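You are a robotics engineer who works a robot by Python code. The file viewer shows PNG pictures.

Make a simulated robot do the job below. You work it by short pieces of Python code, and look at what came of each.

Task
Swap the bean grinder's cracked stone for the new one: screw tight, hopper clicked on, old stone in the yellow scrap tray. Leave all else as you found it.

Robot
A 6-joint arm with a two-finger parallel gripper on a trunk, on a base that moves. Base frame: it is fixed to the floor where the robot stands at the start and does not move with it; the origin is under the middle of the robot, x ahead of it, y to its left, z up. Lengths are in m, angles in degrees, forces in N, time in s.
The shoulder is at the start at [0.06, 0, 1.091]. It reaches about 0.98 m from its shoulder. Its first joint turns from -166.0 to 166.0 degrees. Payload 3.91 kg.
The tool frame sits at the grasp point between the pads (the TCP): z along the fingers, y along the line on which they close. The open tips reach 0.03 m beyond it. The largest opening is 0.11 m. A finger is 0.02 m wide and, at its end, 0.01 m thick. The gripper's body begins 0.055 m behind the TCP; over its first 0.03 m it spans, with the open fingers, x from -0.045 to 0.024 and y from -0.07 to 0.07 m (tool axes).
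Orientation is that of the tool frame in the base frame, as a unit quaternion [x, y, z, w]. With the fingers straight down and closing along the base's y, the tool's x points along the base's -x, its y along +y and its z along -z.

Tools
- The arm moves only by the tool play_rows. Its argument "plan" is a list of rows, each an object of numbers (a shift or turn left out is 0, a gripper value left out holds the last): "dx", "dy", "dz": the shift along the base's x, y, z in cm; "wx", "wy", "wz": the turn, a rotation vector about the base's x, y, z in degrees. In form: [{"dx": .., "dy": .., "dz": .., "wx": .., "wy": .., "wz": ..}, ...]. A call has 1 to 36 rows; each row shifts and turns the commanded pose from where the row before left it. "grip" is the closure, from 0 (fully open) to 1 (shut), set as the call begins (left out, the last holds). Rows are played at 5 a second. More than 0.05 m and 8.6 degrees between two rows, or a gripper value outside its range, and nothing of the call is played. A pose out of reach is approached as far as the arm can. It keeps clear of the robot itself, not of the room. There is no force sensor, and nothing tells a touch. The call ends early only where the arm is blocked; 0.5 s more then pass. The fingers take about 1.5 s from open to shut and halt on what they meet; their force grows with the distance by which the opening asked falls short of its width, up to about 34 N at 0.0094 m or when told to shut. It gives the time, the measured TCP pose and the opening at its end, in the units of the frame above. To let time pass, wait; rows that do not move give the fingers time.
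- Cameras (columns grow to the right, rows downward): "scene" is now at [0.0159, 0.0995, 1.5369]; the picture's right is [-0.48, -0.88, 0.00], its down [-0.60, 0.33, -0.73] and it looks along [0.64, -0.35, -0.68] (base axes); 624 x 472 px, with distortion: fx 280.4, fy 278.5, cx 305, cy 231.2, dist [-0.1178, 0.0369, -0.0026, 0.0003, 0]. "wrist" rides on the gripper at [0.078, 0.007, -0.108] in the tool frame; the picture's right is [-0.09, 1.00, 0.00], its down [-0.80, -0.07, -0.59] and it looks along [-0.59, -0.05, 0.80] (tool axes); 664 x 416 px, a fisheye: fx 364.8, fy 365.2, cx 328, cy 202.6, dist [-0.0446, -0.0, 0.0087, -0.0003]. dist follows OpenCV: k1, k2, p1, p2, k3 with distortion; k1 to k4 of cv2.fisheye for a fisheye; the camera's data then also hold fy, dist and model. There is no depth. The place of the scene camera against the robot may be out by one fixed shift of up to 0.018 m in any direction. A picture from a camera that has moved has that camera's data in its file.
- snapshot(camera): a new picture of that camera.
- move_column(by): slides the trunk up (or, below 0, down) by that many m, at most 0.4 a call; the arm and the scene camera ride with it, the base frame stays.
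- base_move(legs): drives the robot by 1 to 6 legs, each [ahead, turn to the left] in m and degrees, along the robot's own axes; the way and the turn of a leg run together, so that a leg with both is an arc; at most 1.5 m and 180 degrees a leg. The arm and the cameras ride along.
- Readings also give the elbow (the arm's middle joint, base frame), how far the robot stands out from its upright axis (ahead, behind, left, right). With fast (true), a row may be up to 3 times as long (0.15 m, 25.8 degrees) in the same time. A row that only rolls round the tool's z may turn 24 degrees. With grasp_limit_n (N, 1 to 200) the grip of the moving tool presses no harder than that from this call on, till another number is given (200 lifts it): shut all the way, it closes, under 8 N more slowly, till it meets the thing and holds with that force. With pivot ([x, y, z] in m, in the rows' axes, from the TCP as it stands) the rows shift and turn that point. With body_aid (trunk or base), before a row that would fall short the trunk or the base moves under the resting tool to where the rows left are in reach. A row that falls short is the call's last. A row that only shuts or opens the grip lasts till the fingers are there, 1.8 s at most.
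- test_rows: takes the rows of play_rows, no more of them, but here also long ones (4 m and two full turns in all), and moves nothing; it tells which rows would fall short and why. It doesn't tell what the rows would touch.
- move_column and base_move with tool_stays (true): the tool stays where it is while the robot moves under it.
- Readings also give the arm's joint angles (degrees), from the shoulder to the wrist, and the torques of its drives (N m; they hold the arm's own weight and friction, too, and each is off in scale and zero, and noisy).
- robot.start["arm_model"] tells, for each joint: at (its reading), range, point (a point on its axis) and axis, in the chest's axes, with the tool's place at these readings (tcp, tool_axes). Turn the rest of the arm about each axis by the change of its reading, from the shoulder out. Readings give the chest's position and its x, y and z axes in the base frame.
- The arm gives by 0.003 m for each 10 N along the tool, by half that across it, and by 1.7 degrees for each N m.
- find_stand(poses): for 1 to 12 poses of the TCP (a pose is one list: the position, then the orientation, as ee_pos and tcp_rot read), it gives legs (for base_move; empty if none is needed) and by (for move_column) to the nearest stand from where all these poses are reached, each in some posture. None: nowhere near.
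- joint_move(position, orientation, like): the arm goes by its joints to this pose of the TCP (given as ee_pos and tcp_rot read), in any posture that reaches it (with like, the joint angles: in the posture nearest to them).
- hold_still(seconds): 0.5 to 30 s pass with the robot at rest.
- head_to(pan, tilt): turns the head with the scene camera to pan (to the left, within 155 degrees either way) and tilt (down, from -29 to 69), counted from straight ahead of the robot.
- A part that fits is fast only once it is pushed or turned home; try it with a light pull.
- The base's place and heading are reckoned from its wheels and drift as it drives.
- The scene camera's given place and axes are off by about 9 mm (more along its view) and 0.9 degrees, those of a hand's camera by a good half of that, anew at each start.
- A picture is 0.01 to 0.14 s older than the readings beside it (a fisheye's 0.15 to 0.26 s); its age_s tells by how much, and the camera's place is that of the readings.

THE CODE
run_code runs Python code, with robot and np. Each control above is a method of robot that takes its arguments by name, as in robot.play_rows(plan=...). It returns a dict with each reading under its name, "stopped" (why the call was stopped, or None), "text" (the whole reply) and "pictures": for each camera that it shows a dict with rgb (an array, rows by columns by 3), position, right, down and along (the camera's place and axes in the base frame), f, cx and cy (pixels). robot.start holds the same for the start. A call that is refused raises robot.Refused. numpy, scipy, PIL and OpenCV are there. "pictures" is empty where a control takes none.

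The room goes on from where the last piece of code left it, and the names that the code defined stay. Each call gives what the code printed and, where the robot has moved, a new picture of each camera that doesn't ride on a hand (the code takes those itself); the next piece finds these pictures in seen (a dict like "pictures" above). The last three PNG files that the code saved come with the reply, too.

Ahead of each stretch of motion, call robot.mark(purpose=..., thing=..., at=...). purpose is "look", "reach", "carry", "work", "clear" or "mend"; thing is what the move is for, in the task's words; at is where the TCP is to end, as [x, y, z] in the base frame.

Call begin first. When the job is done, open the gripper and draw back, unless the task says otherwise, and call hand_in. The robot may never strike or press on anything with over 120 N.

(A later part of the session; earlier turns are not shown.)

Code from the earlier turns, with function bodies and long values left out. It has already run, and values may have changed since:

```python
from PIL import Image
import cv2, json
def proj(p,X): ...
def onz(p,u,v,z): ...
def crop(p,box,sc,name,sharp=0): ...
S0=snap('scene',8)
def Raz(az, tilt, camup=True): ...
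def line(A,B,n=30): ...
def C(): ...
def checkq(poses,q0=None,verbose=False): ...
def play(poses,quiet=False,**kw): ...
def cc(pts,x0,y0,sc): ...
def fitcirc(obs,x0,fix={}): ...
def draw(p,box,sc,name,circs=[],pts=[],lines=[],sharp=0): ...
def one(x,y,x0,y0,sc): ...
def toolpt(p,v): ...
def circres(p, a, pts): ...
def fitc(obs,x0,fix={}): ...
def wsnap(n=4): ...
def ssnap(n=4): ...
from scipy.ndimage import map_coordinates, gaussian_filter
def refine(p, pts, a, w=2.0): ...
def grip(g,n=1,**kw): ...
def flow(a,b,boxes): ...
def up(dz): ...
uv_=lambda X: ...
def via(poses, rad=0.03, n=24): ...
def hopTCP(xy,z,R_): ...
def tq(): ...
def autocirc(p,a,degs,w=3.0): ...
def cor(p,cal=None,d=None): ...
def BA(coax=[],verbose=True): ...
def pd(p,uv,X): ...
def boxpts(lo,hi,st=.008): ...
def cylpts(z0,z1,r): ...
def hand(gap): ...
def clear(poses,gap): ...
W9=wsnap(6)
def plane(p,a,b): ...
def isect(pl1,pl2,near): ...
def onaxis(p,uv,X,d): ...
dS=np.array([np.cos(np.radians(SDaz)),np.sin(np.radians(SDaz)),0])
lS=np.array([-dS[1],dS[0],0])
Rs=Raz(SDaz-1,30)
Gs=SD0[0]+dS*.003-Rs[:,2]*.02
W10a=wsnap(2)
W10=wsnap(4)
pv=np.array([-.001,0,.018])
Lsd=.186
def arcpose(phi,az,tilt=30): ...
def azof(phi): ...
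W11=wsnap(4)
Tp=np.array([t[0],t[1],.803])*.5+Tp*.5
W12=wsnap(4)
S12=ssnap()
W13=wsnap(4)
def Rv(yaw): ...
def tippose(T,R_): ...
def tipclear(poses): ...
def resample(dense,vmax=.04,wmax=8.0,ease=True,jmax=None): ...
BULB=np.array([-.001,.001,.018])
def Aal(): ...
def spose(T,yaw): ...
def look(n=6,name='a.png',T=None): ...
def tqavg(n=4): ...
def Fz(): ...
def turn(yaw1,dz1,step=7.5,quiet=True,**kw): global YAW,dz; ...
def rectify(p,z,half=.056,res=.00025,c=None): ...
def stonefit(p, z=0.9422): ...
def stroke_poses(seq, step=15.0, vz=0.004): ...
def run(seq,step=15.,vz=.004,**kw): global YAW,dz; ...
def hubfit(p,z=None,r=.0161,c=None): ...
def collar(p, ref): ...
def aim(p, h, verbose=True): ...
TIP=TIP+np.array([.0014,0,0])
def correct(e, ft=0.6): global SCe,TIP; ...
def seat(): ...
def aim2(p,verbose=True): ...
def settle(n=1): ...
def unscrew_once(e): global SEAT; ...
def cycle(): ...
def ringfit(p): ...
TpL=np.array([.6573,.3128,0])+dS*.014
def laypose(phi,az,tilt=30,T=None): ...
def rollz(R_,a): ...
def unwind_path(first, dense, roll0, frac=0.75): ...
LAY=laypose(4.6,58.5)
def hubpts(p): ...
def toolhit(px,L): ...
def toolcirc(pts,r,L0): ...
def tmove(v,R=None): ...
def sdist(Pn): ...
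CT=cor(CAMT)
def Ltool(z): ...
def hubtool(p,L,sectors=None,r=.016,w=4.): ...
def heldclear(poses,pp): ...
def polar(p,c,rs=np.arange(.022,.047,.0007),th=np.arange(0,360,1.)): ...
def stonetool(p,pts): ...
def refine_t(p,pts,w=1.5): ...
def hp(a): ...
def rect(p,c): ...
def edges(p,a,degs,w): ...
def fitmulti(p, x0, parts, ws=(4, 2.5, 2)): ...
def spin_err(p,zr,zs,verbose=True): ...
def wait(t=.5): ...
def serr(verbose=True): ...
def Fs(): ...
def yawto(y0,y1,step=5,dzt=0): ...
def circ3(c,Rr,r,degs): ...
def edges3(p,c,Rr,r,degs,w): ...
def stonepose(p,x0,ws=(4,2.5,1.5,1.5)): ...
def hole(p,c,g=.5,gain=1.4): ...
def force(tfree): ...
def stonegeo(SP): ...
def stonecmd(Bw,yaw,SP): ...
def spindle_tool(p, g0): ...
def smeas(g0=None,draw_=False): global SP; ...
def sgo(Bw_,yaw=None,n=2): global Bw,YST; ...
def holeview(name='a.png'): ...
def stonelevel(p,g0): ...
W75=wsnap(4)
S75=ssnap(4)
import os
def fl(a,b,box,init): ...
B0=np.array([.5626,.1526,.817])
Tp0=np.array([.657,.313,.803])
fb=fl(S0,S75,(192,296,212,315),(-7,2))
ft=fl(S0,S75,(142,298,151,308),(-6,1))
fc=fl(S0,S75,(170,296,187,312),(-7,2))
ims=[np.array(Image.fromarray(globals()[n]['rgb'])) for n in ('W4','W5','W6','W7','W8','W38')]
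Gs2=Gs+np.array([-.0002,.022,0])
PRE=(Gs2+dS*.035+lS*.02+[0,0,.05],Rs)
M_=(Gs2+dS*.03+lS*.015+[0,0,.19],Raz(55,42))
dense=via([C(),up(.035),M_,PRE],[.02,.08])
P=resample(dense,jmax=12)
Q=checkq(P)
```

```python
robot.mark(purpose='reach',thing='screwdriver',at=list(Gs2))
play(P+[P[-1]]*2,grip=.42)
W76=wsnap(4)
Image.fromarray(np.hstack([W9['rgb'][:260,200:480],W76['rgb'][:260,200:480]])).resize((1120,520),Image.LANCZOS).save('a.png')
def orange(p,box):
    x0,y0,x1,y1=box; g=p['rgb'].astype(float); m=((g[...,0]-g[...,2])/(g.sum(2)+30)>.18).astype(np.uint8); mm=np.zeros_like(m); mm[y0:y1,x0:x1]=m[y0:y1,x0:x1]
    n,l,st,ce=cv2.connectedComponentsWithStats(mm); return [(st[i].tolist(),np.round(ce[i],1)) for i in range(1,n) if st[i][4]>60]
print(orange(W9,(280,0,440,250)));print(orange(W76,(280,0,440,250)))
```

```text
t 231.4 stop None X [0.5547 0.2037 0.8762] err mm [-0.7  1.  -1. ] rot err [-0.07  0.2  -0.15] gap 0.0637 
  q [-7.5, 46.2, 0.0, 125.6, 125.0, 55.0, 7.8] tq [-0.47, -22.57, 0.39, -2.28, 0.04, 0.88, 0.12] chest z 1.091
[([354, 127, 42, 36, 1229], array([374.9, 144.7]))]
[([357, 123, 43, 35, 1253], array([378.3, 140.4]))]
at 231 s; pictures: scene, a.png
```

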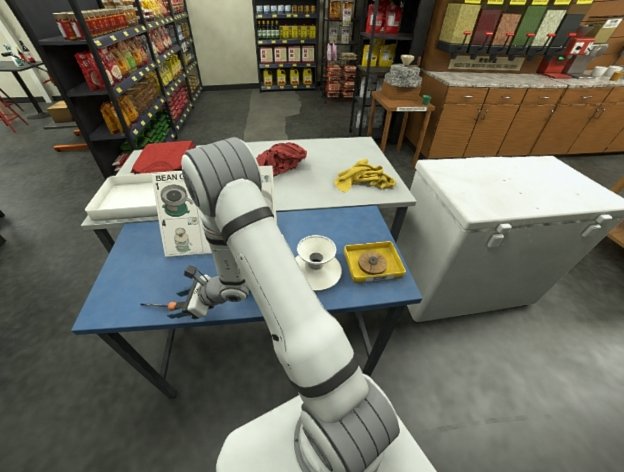

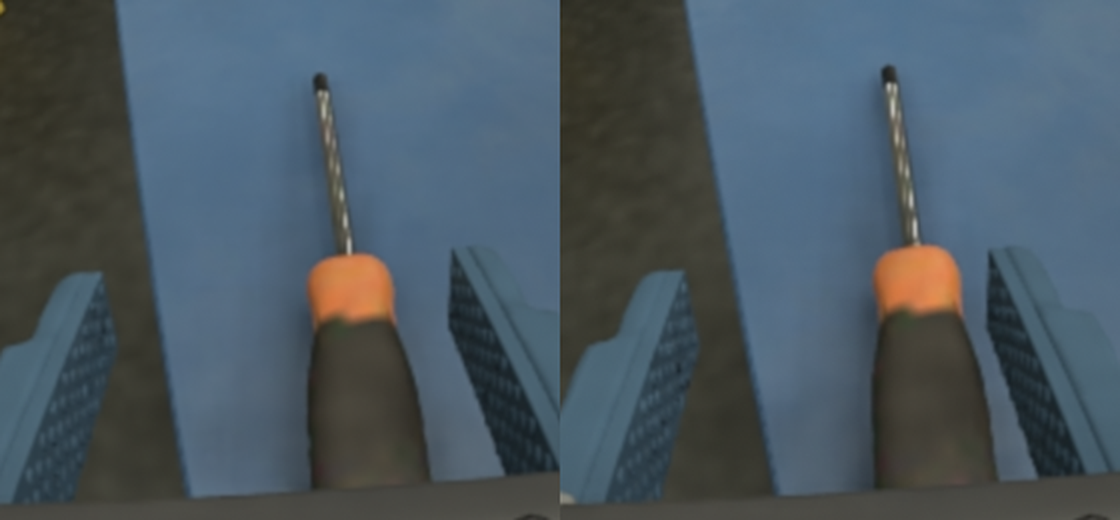

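```python
fc=fl(W9,W76,(350,120,402,168),(3,-4)); ft=fl(W9,W76,(352,30,370,50),(4,-4)); print(fc,ft)
c9=onz(cor(W9),374.9,144.7,.815); c76=onz(cor(W76),374.9+fc[0][0],144.7+fc[0][1],.815)
t9=onz(cor(W9),360,37,.803); t76=onz(cor(W76),360+ft[0][0],37+ft[0][1],.803)
print(c9,c76,c76-c9); print(t9,t76,t76-t9)
az=lambda a,b:np.degrees(np.arctan2(b[1]-a[1],b[0]-a[0])); print(az(c9,t9),az(c76,t76))
ims=[globals()[n]['rgb'][:260,200:480] for n in ('W10a','W10','W11','W12','W13','W14')]
Image.fromarray(np.vstack([np.hstack(ims[:3]),np.hstack(ims[3:])])).resize((1260,780),Image.LANCZOS).save('a.png')
```

```text
(array([ 3.5214, -4.2583]), 0.989971716411369) (array([ 4.1741, -3.9156]), 0.9747456587641925)
[0.6021 0.2193 0.815 ] [0.6058 0.2427 0.815 ] [0.0037 0.0234 0.    ]
[0.6591 0.3143 0.803 ] [0.6672 0.3375 0.803 ] [0.0081 0.0232 0.    ]
59.03983527617909 57.118610920352886
at 231 s; pictures: a.png
```

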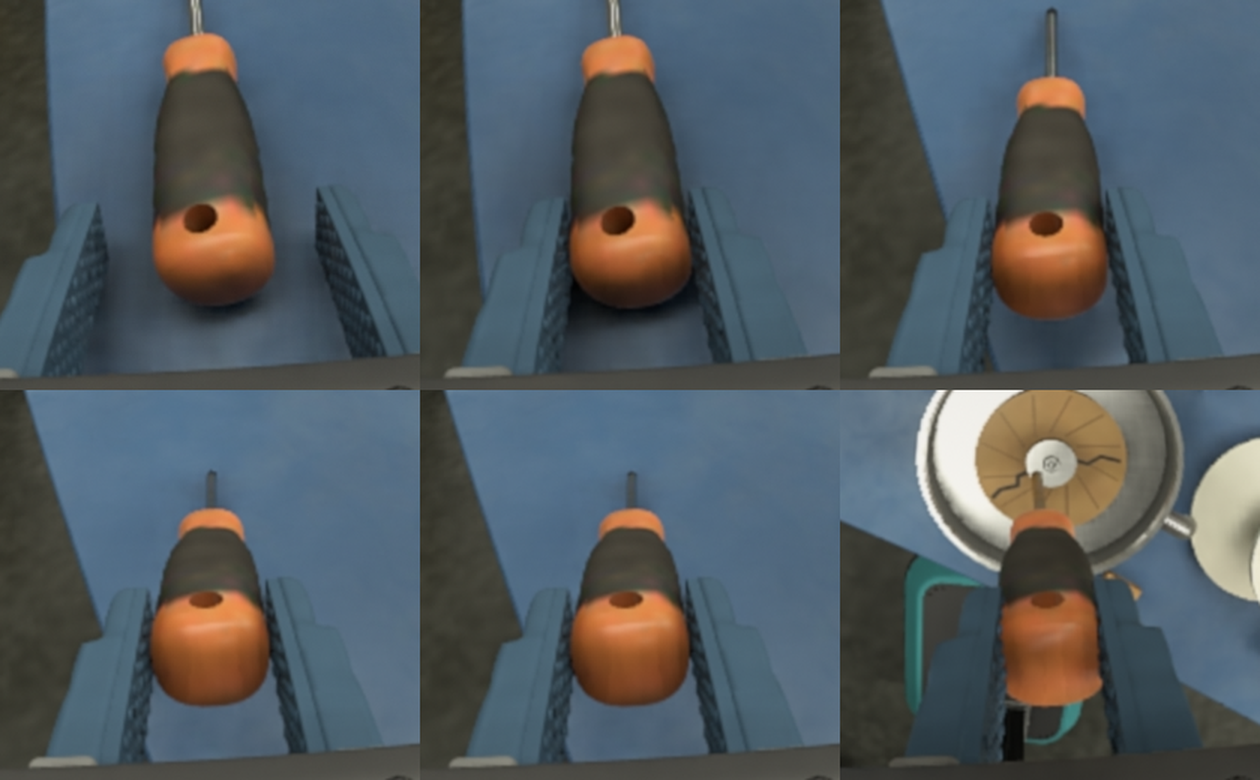

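```python
Rs2=Raz(57,30); B2=B0+[.0003,.023,0]; Gs2=B2+dS*.003-Rs2[:,2]*.02; Gs2[2]=.8272; print(Gs2)
dense=via([C(),(Gs2+dS*.004+[0,0,.018],Rs2),(Gs2,Rs2)],[.015])
P=resample(dense,vmax=.025); checkq(P); clear(P,.064)
play(P+[P[-1]]*2,grip=.46)
W77a=wsnap(4); flow(W10a,W77a,{'collar':(305,15,365,60),'bulb':(298,130,388,210)})
Image.fromarray(np.hstack([W10a['rgb'][:260,200:480],W77a['rgb'][:260,200:480]])).resize((1120,520),Image.LANCZOS).save('a.png')
```

```text
[0.555  0.1637 0.8272]
n 5 joint margin 21.8 ik err 0.0 max step [2.  2.3 0.5 0.4 1.1 1.7] end [ -2.2  53.7 123.7 123.9  58.5   2.5]
{'table': (0.0045, 'fing', 4), 'grinder': (0.0221, 'palm', 3), 'hopper': (0.1803, 'wrist', 4), 'card': (0.1821, 'fing', 4), 'spout': (0.1248, 'wrist', 4)}
t 232.8 stop None X [0.5555 0.1651 0.8268] err mm [ 0.5  1.4 -0.4] rot err [-0.07  0.12  0.13] gap 0.0598 
  q [-2.3, 53.7, 0.0, 123.7, 123.8, 58.4, 2.7] tq [-0.66, -23.33, 0.37, -1.47, 0.13, 0.89, 0.11] chest z 1.091
collar [-1.66  2.29] 0.995
bulb [-2.38  5.5 ] 0.995
at 233 s; pictures: scene, a.png
```

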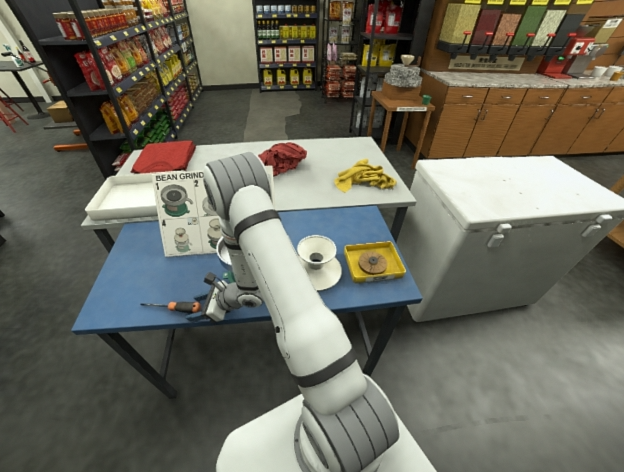

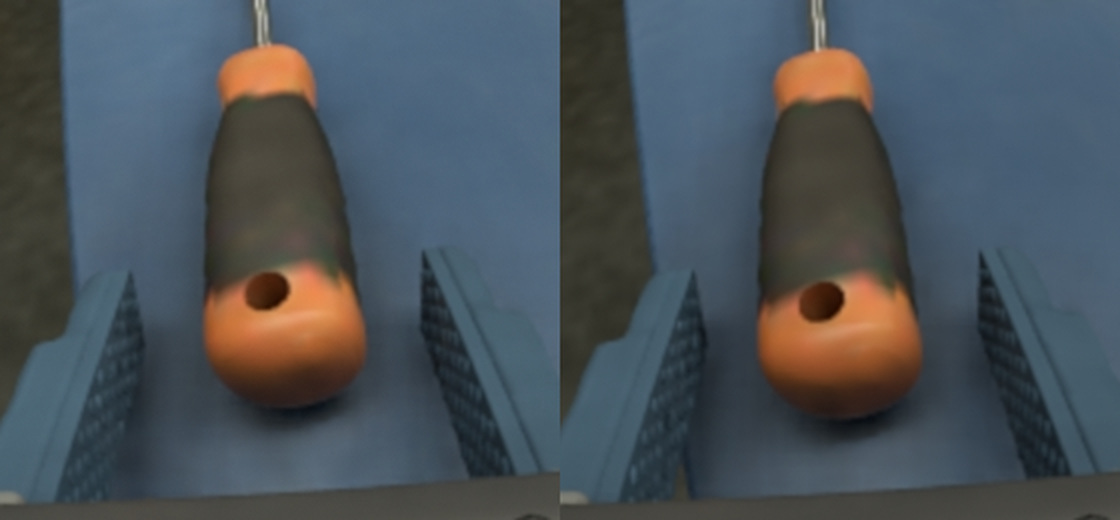

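```python
grip(1.0,grasp_limit_n=2.0)
Lsd=.1845; Tp=Gs2+Rs2@pv+Raz(57,4.4)[:,2]*Lsd; print(Tp)
dense=[arcpose(f,57-7.0*np.clip((f-4.4)/15.5,0,1)) for f in np.linspace(4.4,30,40)]
P=resample(dense,vmax=.014,wmax=3); checkq(P); clear(P,.034)
robot.mark(purpose='carry',thing='screwdriver',at=list(P[-1][0]))
play(P+[P[-1]]*2)
W78=wsnap(4); flow(W12,W78,{'collar':(315,72,365,100),'bulb':(298,130,385,215),'tip':(333,48,349,68)})
Image.fromarray(np.hstack([W12['rgb'][:260,200:480],W78['rgb'][:260,200:480]])).resize((1120,520),Image.LANCZOS).save('a.png')
```

```text
t 236.4 stop None X [0.5557 0.1647 0.8265] err mm [ 0.7  1.  -0.7] rot err [-0.08  0.23  0.3 ] gap 0.0335 
  q [-2.2, 53.8, 0.0, 123.6, 123.8, 58.4, 2.7] tq [-0.39, -23.15, 0.32, -1.83, 0.03, 0.84, 0.11] chest z 1.091
[0.6634 0.3306 0.8032]
n 9 joint margin 15.9 ik err 0.0 max step [1.5 1.9 1.8 2.9 1.4 1.5] end [ -9.2  41.  130.6 135.5  53.8   6.8]
{'table': (0.0085, 'fing', 0), 'grinder': (0.0243, 'palm', 0), 'hopper': (0.1845, 'wrist', 0), 'card': (0.1923, 'palm', 0), 'spout': (0.1292, 'wrist', 0)}
t 238.7 stop None X [0.5506 0.1988 0.9062] err mm [-0.4  2.2  0.9] rot err [0.1  0.29 0.28] gap 0.033 
  q [-9.2, 40.9, 0.0, 130.7, 135.1, 53.7, 7.1] tq [0.0, -20.73, 0.29, -3.12, 0.08, 1.14, 0.1] chest z 1.091
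collar [-12.87  -5.62] 0.844
bulb [  3.03 -16.25] 0.809
tip [-4.93  6.34] 0.655
at 239 s; pictures: scene, a.png
```

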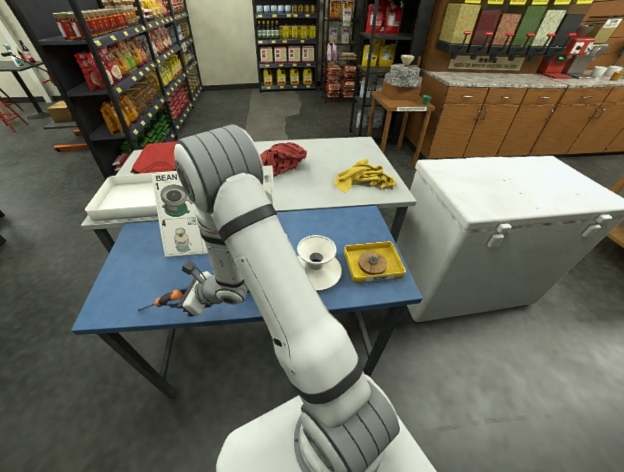

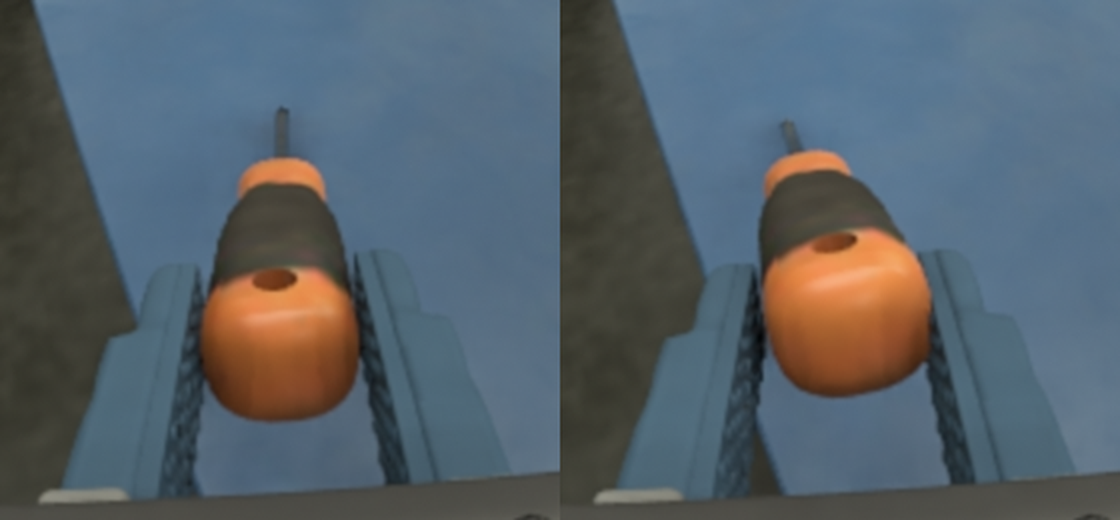

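```python
S78=ssnap(4)
crop(W78,(270,45,410,225),6,'t1.png');crop(W12,(270,45,410,225),6,'t2.png')
Image.fromarray(np.hstack([np.array(Image.open('t2.png')),np.array(Image.open('t1.png'))])).save('a.png')
crop(S78,(130,260,230,330),10,'t1.png');crop(S12,(130,260,230,330),10,'t2.png')
Image.fromarray(np.vstack([np.array(Image.open('t2.png')),np.array(Image.open('t1.png'))])).save('b.png')
os.remove('t1.png');os.remove('t2.png')
print(CT['position'],CT['along'])
```

```text
[ 0.0751  0.0026 -0.1086] [-0.5954 -0.0593  0.8011]
at 239 s; pictures: a.png, b.png
```

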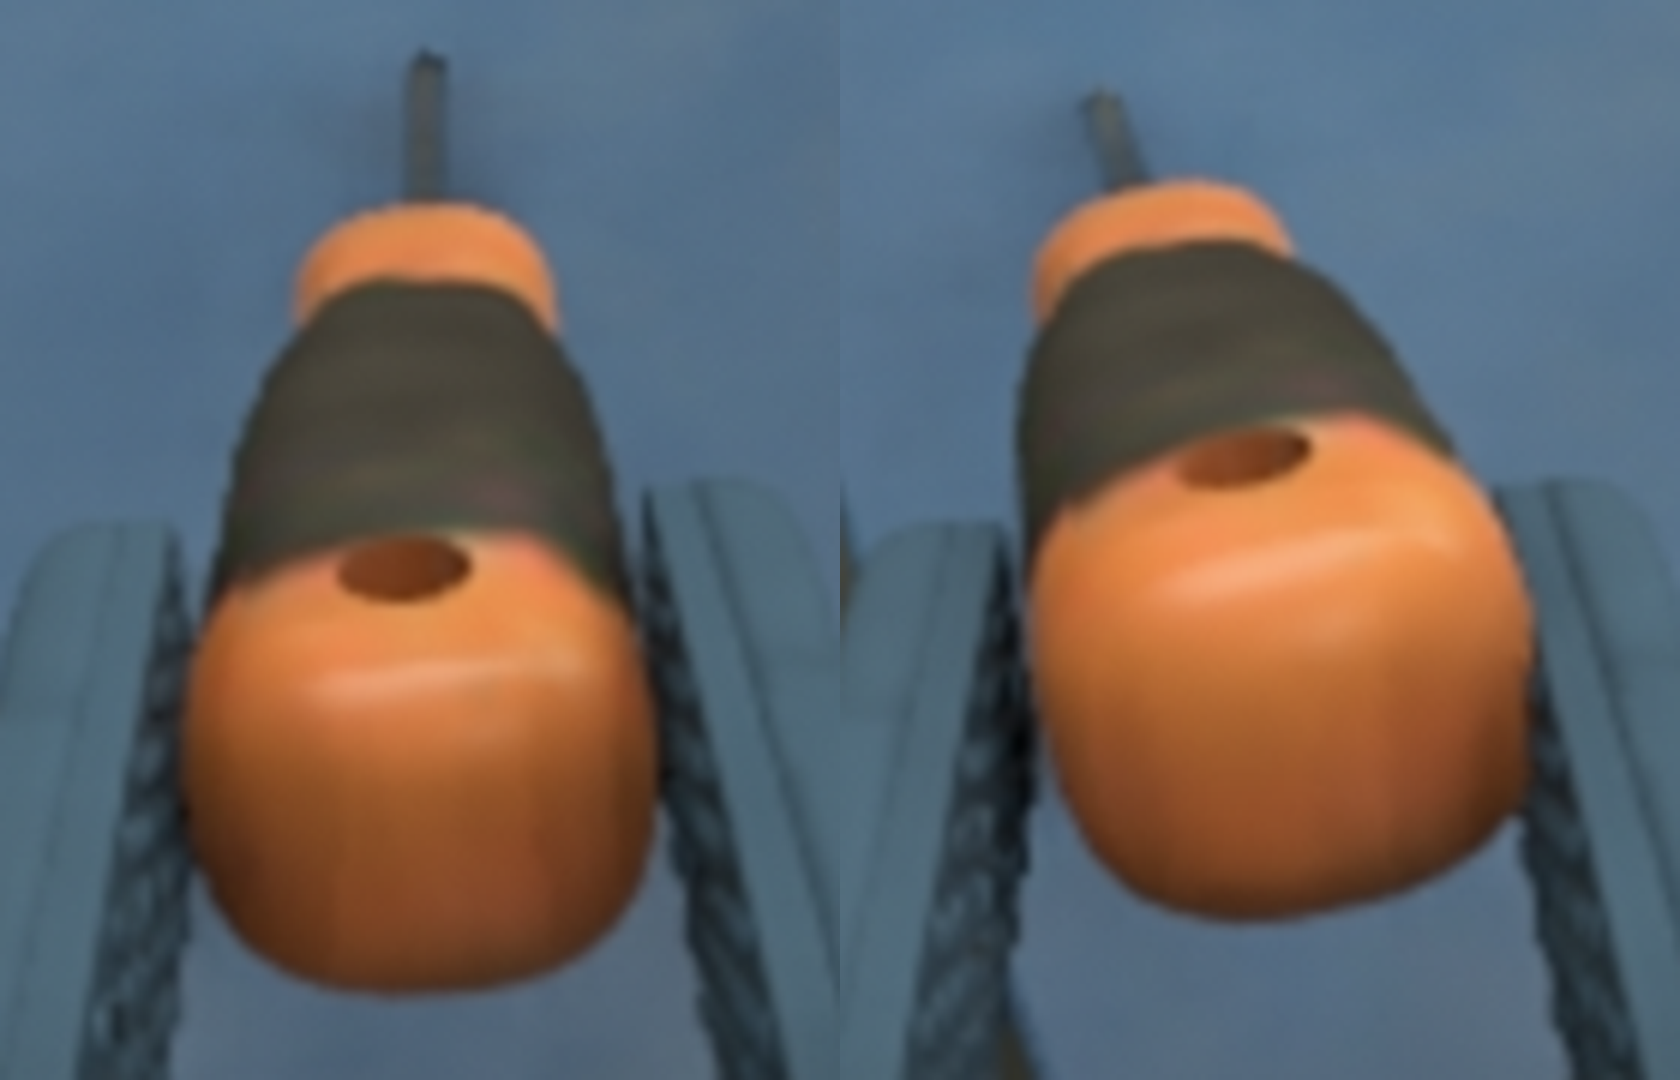

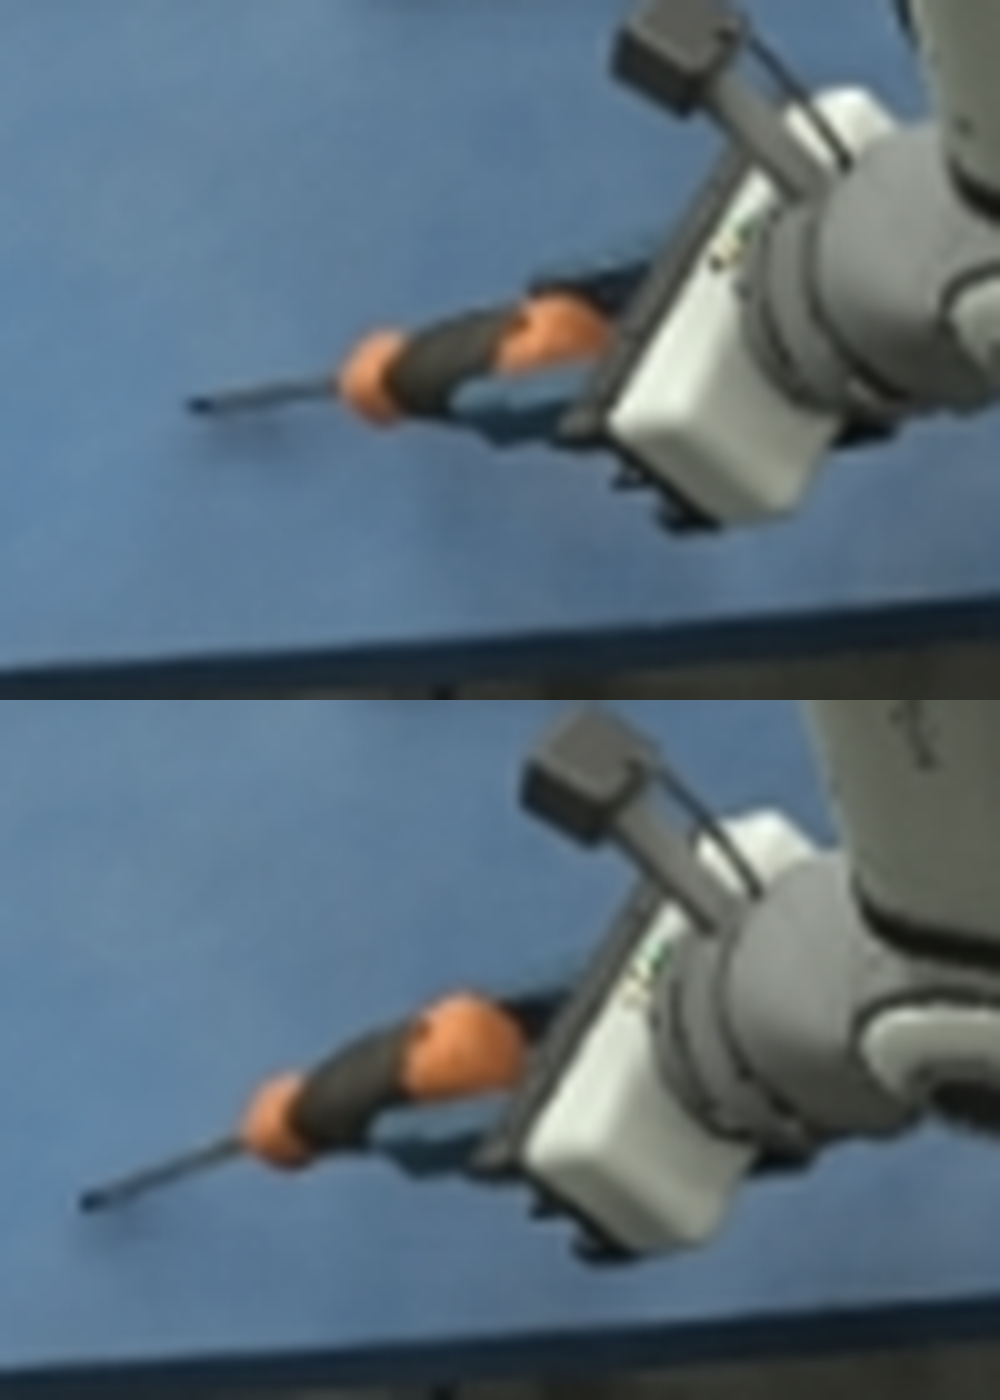

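```python
robot.mark(purpose='mend',thing='screwdriver',at=list(Gs2))
dense=[arcpose(f,57-7.0*np.clip((f-4.4)/15.5,0,1)) for f in np.linspace(30,4.4,40)]
P=resample(dense,vmax=.014,wmax=3)
play(P+[P[-1]]*2)
W79=wsnap(4); flow(W77a,W79,{'collar':(305,15,365,60),'bulb':(298,135,388,215)})
Image.fromarray(np.hstack([W10['rgb'][:260,200:480],W77a['rgb'][:260,200:480],W79['rgb'][:260,200:480]])).resize((1680,520),Image.LANCZOS).save('a.png')
```

```text
t 241.0 stop None X [0.5539 0.1625 0.8288] err mm [-1.1 -1.2  1.6] rot err [ 0.28  0.26 -0.11] gap 0.0332 
  q [-2.1, 53.6, 0.0, 124.0, 123.9, 58.8, 2.7] tq [-0.84, -22.28, 0.45, -1.42, 0.15, 1.02, 0.06] chest z 1.091
collar [2.42 1.39] 0.99
bulb [ 1.52 -1.93] 0.948
at 241 s; pictures: scene, a.png
```

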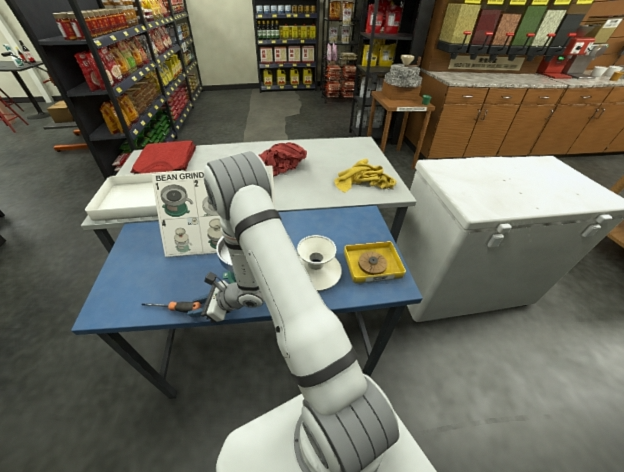

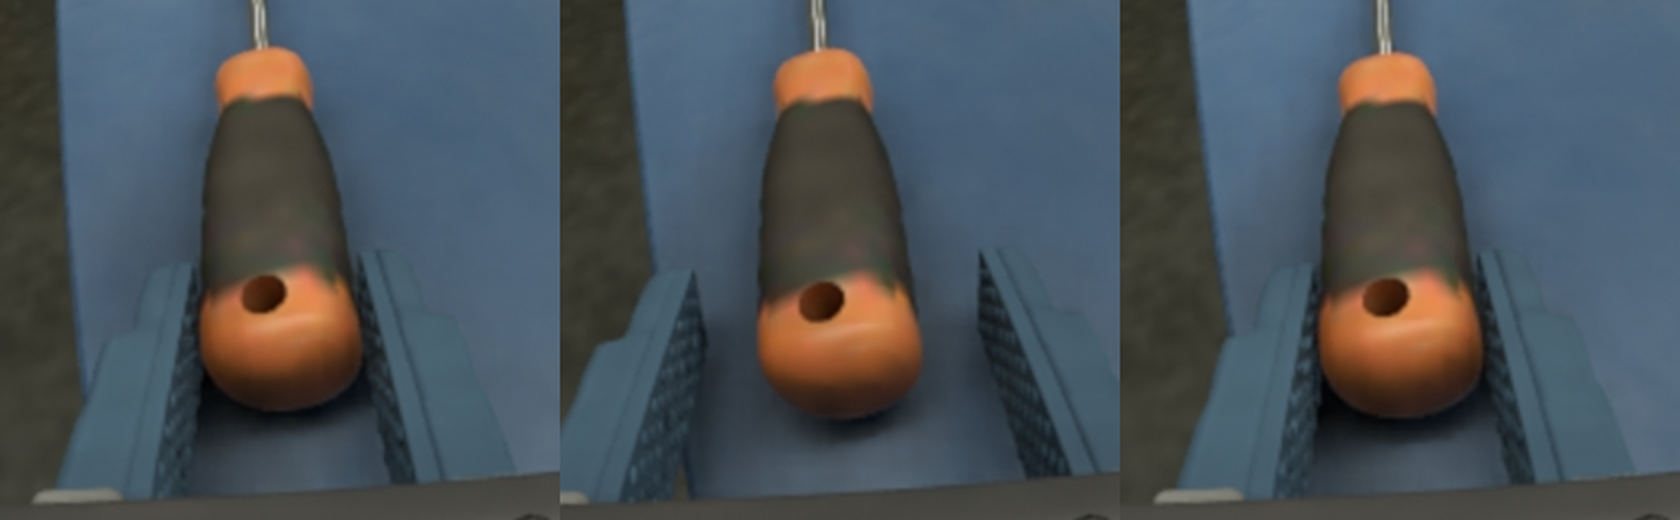

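```python
def profile(p,B,T,ss):
    g=p['rgb'].astype(float); m=(g[...,2]-g[...,0])/(g.sum(2)+30); q=cor(p); d=(T-B)/np.linalg.norm(T-B); l=np.cross([0,0,1.],d); l/=np.linalg.norm(l); out=[]
    for s in ss:
        r=np.arange(0,.0225,.0001); e=[]
        for sg in (1,-1):
            uv=proj(q,B+d*s+sg*r[:,None]*l); v=map_coordinates(m,[uv[:,1],uv[:,0]],order=1); bg=v[-12:].mean(); 
            k=np.where(v<bg-.5*(bg-v[max(0,np.argmax(v>bg-.03)-15)]))[0]; e.append(r[k[-1]] if len(k) else np.nan)
        out.append((s*1000,(e[0]+e[1])*1000,(e[0]-e[1])*500))
    return np.array(out)
a=profile(W10a,B0,Tp0,np.arange(-.016,.08,.004)); b=profile(W77a,B2,np.array([.663,.333,.803]),np.arange(-.016,.08,.004))
print(np.round(np.c_[a,b[:,1:]],1))
for n in ('W10a','W10','W11','W12','W13','W77a','W78','W79'):
    p=globals()[n]; z=p['Rt'][:,2]; print(n,p['X'],np.round(np.degrees([np.arctan2(z[1],z[0]),np.arcsin(-z[2]),np.arcsin(p['Rt'][2,1])]),2))
```

```text
[[-16.   21.5  -3.8  19.2  -0.8]
 [-12.   26.1  -2.   27.8  -0.8]
 [ -8.   30.4  -1.4  31.1  -0.4]
 [ -4.   32.3  -1.1  32.8  -0.1]
 [  0.   33.   -1.   33.2   0. ]
 [  4.   32.8  -0.8  32.9   0.3]
 [  8.   32.3  -0.7  32.3   0.3]
 [ 12.   31.8  -0.8  31.9  -0.1]
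 [ 16.   32.5  -0.9  32.5   0.1]
 [ 20.   32.3  -0.8  32.    0.2]
 [ 24.   32.1  -1.   32.2   0.1]
 [ 28.   32.3  -1.   32.3   0. ]
 [ 32.   31.9  -1.   31.7   0. ]
 [ 36.   31.8  -1.2  31.7   0. ]
 [ 40.   31.8  -0.9  31.6   0.3]
 [ 44.   31.7  -0.8  31.3   0.3]
 [ 48.   31.2  -0.9  30.8   0.3]
 [ 52.   30.4  -0.7  30.    0.3]
 [ 56.   29.4  -0.7  29.3   0.4]
 [ 60.   27.9  -0.8  27.7   0.4]
 [ 64.   26.3  -1.   26.2   0.3]
 [ 68.   25.3  -1.3  25.3   0.1]
 [ 72.   25.5  -1.6  26.    0. ]
 [ 76.   26.1  -1.6  26.6  -0.1]]
W10a [0.555  0.1416 0.8264] [59.02 30.08 -0.23]
W10 [0.5539 0.1413 0.8281] [58.47 30.08 -0.27]
W11 [0.5383 0.1613 0.863 ] [51.39 29.9  -0.18]
W12 [0.5489 0.1757 0.906 ] [49.57 30.08 -0.15]
W13 [0.549  0.1759 0.9058] [49.57 30.08 -0.15]
W77a [0.5555 0.1651 0.8268] [57.17 30.12 -0.06]
W78 [0.5506 0.1988 0.9062] [50.44 30.11 -0.28]
W79 [0.5539 0.1625 0.8288] [57.11 29.91 -0.37]
at 241 s; pictures: none, as the robot has not moved
```

```python
grip(.6,grasp_limit_n=200)
Gs3=Gs2+Rs2@np.array([.0022,0,-.0028]); print(Gs3)
play([(Gs3,Rs2)]*3)
W80=wsnap(4); flow(W10a,W80,{'collar':(305,15,365,60),'bulb':(302,130,385,210)})
Image.fromarray(np.hstack([W10a['rgb'][:260,200:480],W80['rgb'][:260,200:480]])).resize((1120,520),Image.LANCZOS).save('a.png')
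```

```text
t 241.6 stop None X [0.5539 0.1626 0.8283] err mm [-1.1 -1.1  1.1] rot err [ 0.28  0.26 -0.11] gap 0.0441 
  q [-2.1, 53.7, 0.0, 124.0, 124.1, 58.8, 2.6] tq [-0.51, -22.87, 0.37, -1.57, 0.05, 0.94, 0.07] chest z 1.091
[0.5543 0.1625 0.8305]
t 242.3 stop None X [0.5545 0.1634 0.8312] err mm [0.2 0.9 0.7] rot err [ 0.24  0.24 -0.24] gap 0.0441 
  q [-2.0, 53.1, 0.0, 124.3, 123.8, 58.6, 2.8] tq [-0.35, -22.45, 0.35, -1.53, -0.01, 0.96, 0.09] chest z 1.091
collar [-1.03  7.77] 0.99
bulb [-5.69  9.8 ] 0.974
at 242 s; pictures: scene, a.png
```

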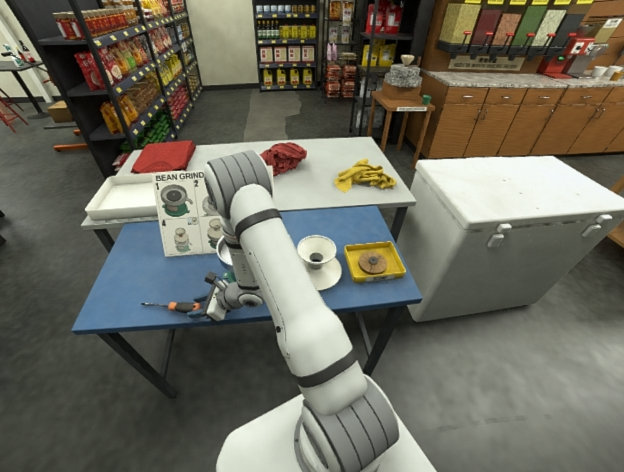

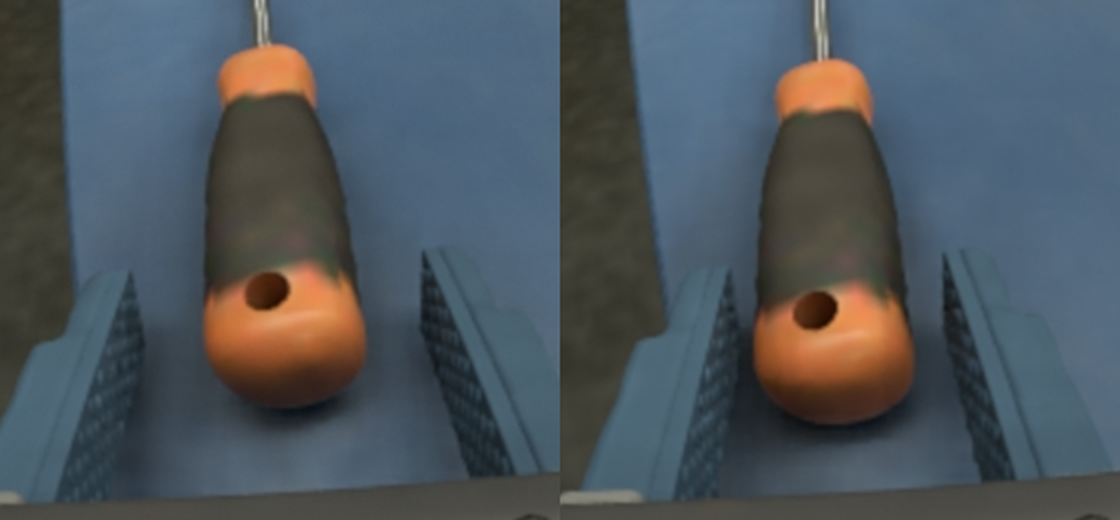

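```python
Gs3=Gs3-dS*.0022+lS*.0006
play([(Gs3,Rs2)]*2,quiet=True)
grip(1.0,grasp_limit_n=2.0)
W81=wsnap(4); flow(W10,W81,{'collar':(305,15,365,60),'bulb':(302,130,385,210)})
Image.fromarray(np.hstack([W10['rgb'][:260,200:480],W81['rgb'][:260,200:480]])).resize((1120,520),Image.LANCZOS).save('a.png')
```

```text
t 244.3 stop None X [0.5523 0.1621 0.8311] err mm [-0.3  1.1  0.6] rot err [ 0.21  0.29 -0.29] gap 0.0325 
  q [-1.8, 53.1, 0.0, 124.6, 123.8, 58.7, 2.6] tq [-0.83, -22.66, 0.31, -1.6, 0.03, 0.99, 0.06] chest z 1.091
collar [1.97 3.57] 0.994
bulb [1.25 2.93] 0.986
at 244 s; pictures: scene, a.png
```

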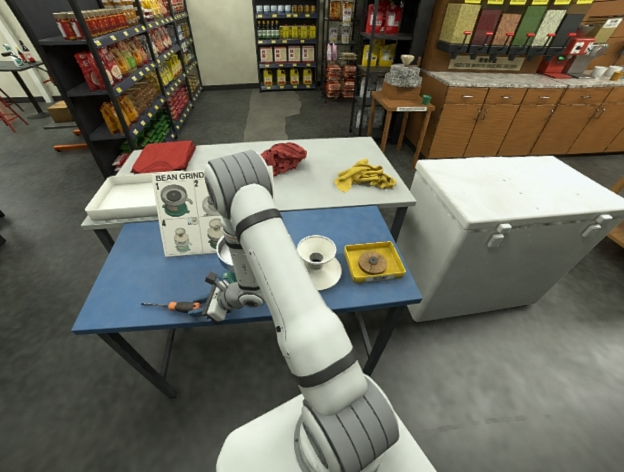

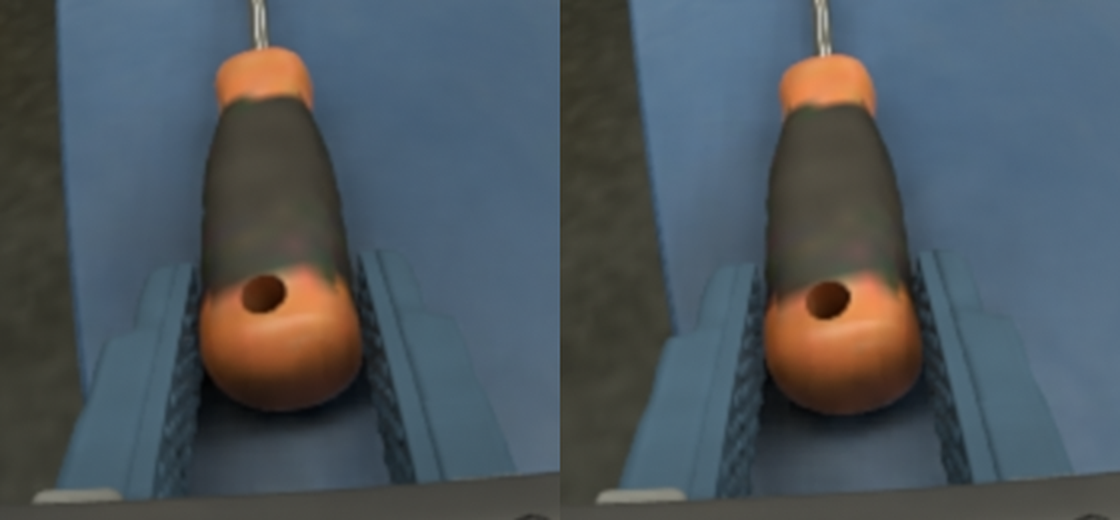

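```python
pv=np.array([-.003,0,.02]); Lsd=.185; Tp=Gs3+Rs2@pv+Raz(57,4.4)[:,2]*Lsd; print(Tp)
for da in (0,3,5,7):
    dense=[arcpose(f,57-da*np.clip((f-4.4)/20,0,1)) for f in np.linspace(4.4,30,40)]
    P=resample(dense,vmax=.014,wmax=3); checkq(P); clear(P,.034)
```

```text
[0.6617 0.3289 0.8037]
n 8 joint margin 20.9 ik err 0.0 max step [0.6 2.  0.5 0.5 1.  1.8] end [ -4.6  41.7 125.8 120.8  53.   12.3]
{'table': (0.0126, 'fing', 0), 'grinder': (0.0165, 'palm', 3), 'hopper': (0.1807, 'wrist', 0), 'card': (0.1929, 'palm', 0), 'spout': (0.1262, 'wrist', 0)}
n 8 joint margin 18.4 ik err 0.0 max step [0.9 2.1 1.1 0.9 1.1 1.5] end [ -6.3  41.1 128.3 126.9  53.2   9.8]
{'table': (0.0126, 'fing', 0), 'grinder': (0.0213, 'palm', 0), 'hopper': (0.182, 'wrist', 0), 'card': (0.1939, 'palm', 0), 'spout': (0.1277, 'wrist', 0)}
n 9 joint margin 16.9 ik err 0.0 max step [1.  1.9 1.3 1.5 1.1 1.2] end [ -7.6  40.7 129.8 131.   53.4   8.3]
{'table': (0.0119, 'fing', 0), 'grinder': (0.0219, 'palm', 0), 'hopper': (0.1824, 'wrist', 0), 'card': (0.194, 'palm', 0), 'spout': (0.1282, 'wrist', 0)}
n 9 joint margin 15.5 ik err 0.0 max step [1.3 1.9 1.6 2.3 1.1 1. ] end [ -8.9  40.3 131.2 135.1  53.8   6.9]
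{'table': (0.0119, 'fing', 0), 'grinder': (0.0224, 'palm', 0), 'hopper': (0.1832, 'wrist', 0), 'card': (0.1945, 'palm', 0), 'spout': (0.129, 'wrist', 0)}
at 244 s; pictures: none, as the robot has not moved
```

```python
dense=[arcpose(f,57-3*np.clip((f-4.4)/20,0,1)) for f in np.linspace(4.4,30,40)]
P=resample(dense,vmax=.014,wmax=3)
robot.mark(purpose='carry',thing='screwdriver',at=list(P[-1][0]))
play(P+[P[-1]]*2)
W82=wsnap(4); S82=ssnap(4); flow(W12,W82,{'collar':(315,72,365,100),'bulb':(298,130,385,215),'tip':(333,48,349,68)})
crop(W82,(270,45,410,225),6,'t1.png');crop(W12,(270,45,410,225),6,'t2.png')
Image.fromarray(np.hstack([np.array(Image.open('t2.png')),np.array(Image.open('t1.png'))])).save('a.png');os.remove('t1.png');os.remove('t2.png')
```

```text
t 246.8 stop None X [0.5577 0.1877 0.909 ] err mm [-0.5  1.2  0.2] rot err [0.07 0.11 0.03] gap 0.0001 
  q [-6.5, 40.9, 0.0, 128.4, 126.9, 53.0, 10.1] tq [0.01, -20.74, 0.34, -2.99, 0.06, 0.88, 0.11] chest z 1.091
collar fail
bulb [ 7.12 -5.53] 0.174
tip [ 1.41 -1.43] 0.714
at 247 s; pictures: scene, a.png
```

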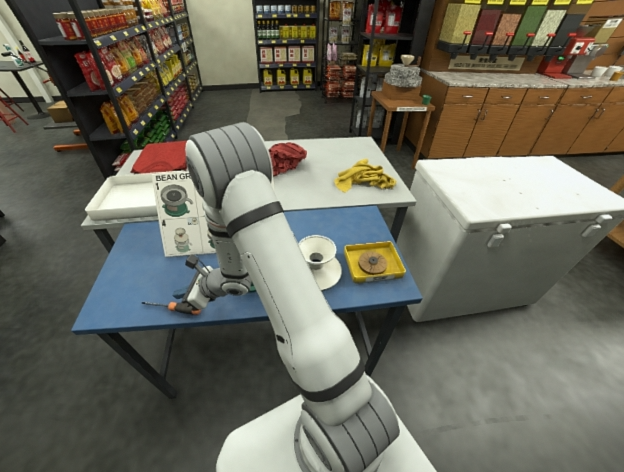

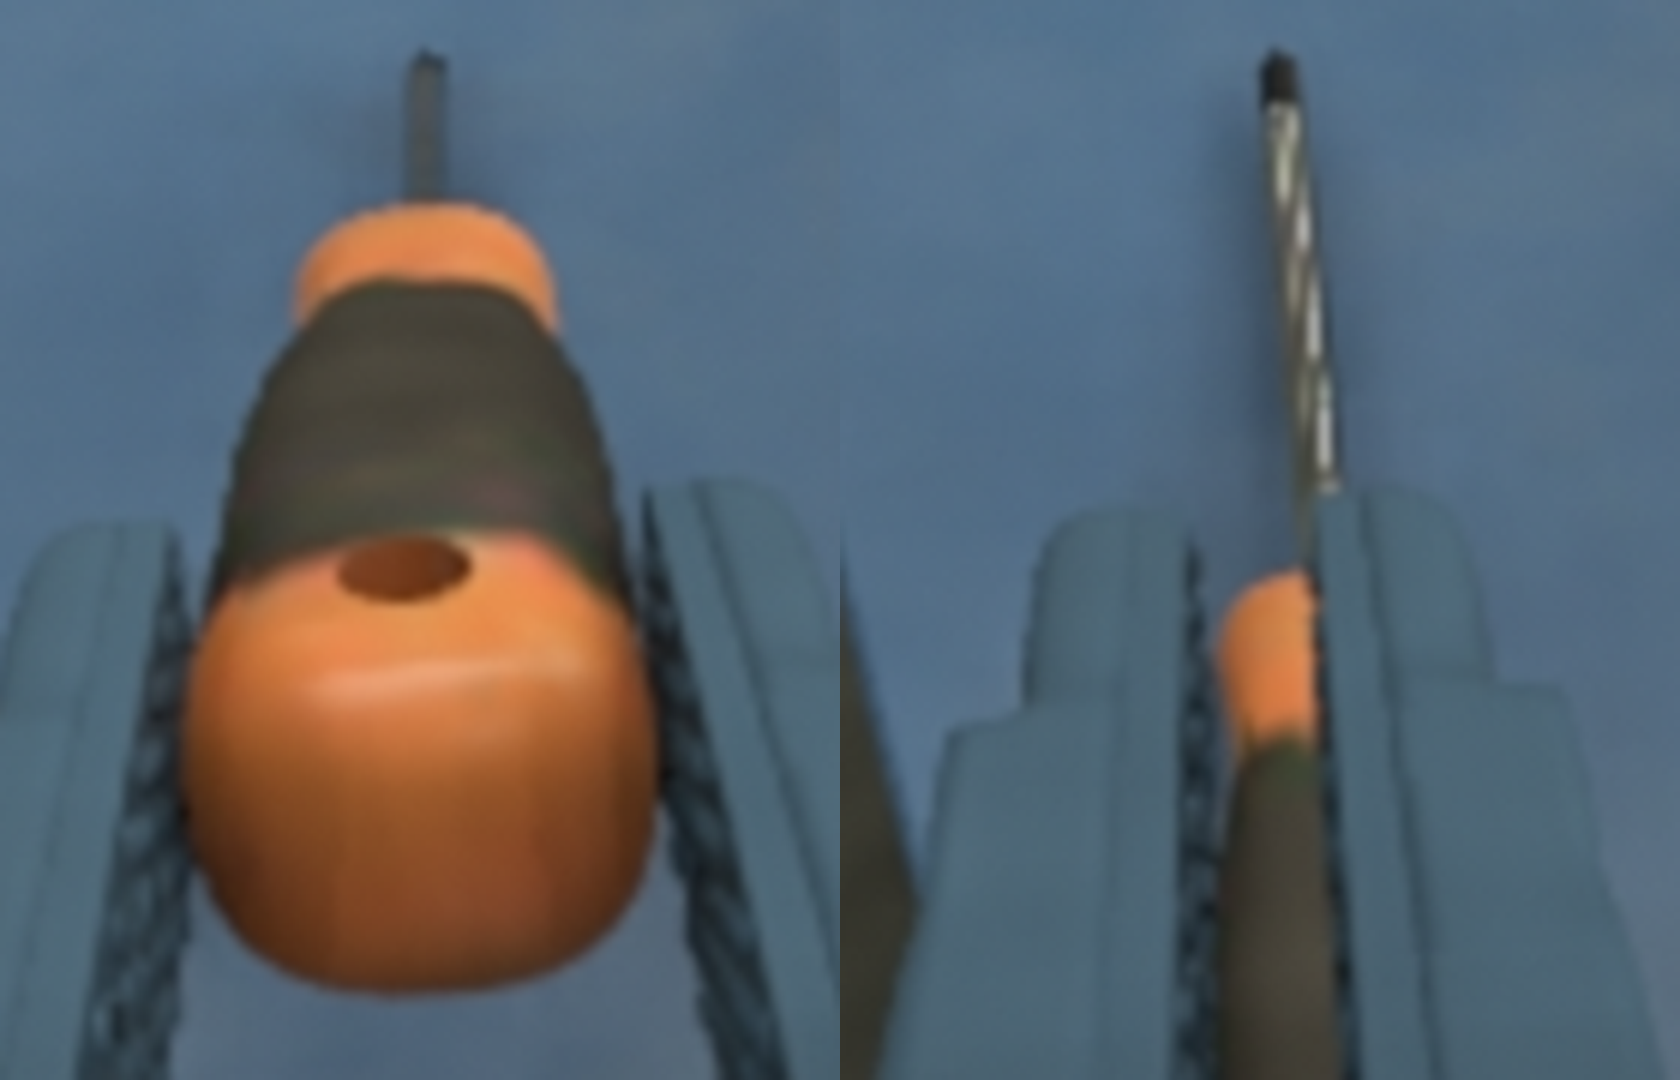

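```python
robot.mark(purpose='mend',thing='screwdriver',at=list(Gs2))
grip(.44,grasp_limit_n=200); wait(.5)
W83=wsnap(4); S83=ssnap(4)
Image.fromarray(W83['rgb'][:260,200:480]).resize((1120,1040),Image.LANCZOS).save('a.png')
crop(S83,(130,280,220,330),12,'b.png')
ims=[globals()[n]['rgb'][45:225,270:410] for n in ('W13','W14','W15','W30')]
Image.fromarray(np.hstack(ims)).resize((1680,540),Image.LANCZOS).save('c.png')
print(orange(W83,(280,0,440,250)))
```

```text
t 247.9 stop None X [0.5572 0.1874 0.9091] err mm [-1.   0.9  0.3] rot err [0.01 0.31 0.22] gap 0.0623 
  q [-6.5, 40.8, 0.0, 128.5, 126.9, 53.0, 10.1] tq [-0.36, -20.59, 0.34, -3.16, 0.15, 0.95, 0.07] chest z 1.091
[([334, 138, 37, 32, 970], array([351.8, 154.6]))]
at 248 s; pictures: scene, a.png, b.png, c.png
```

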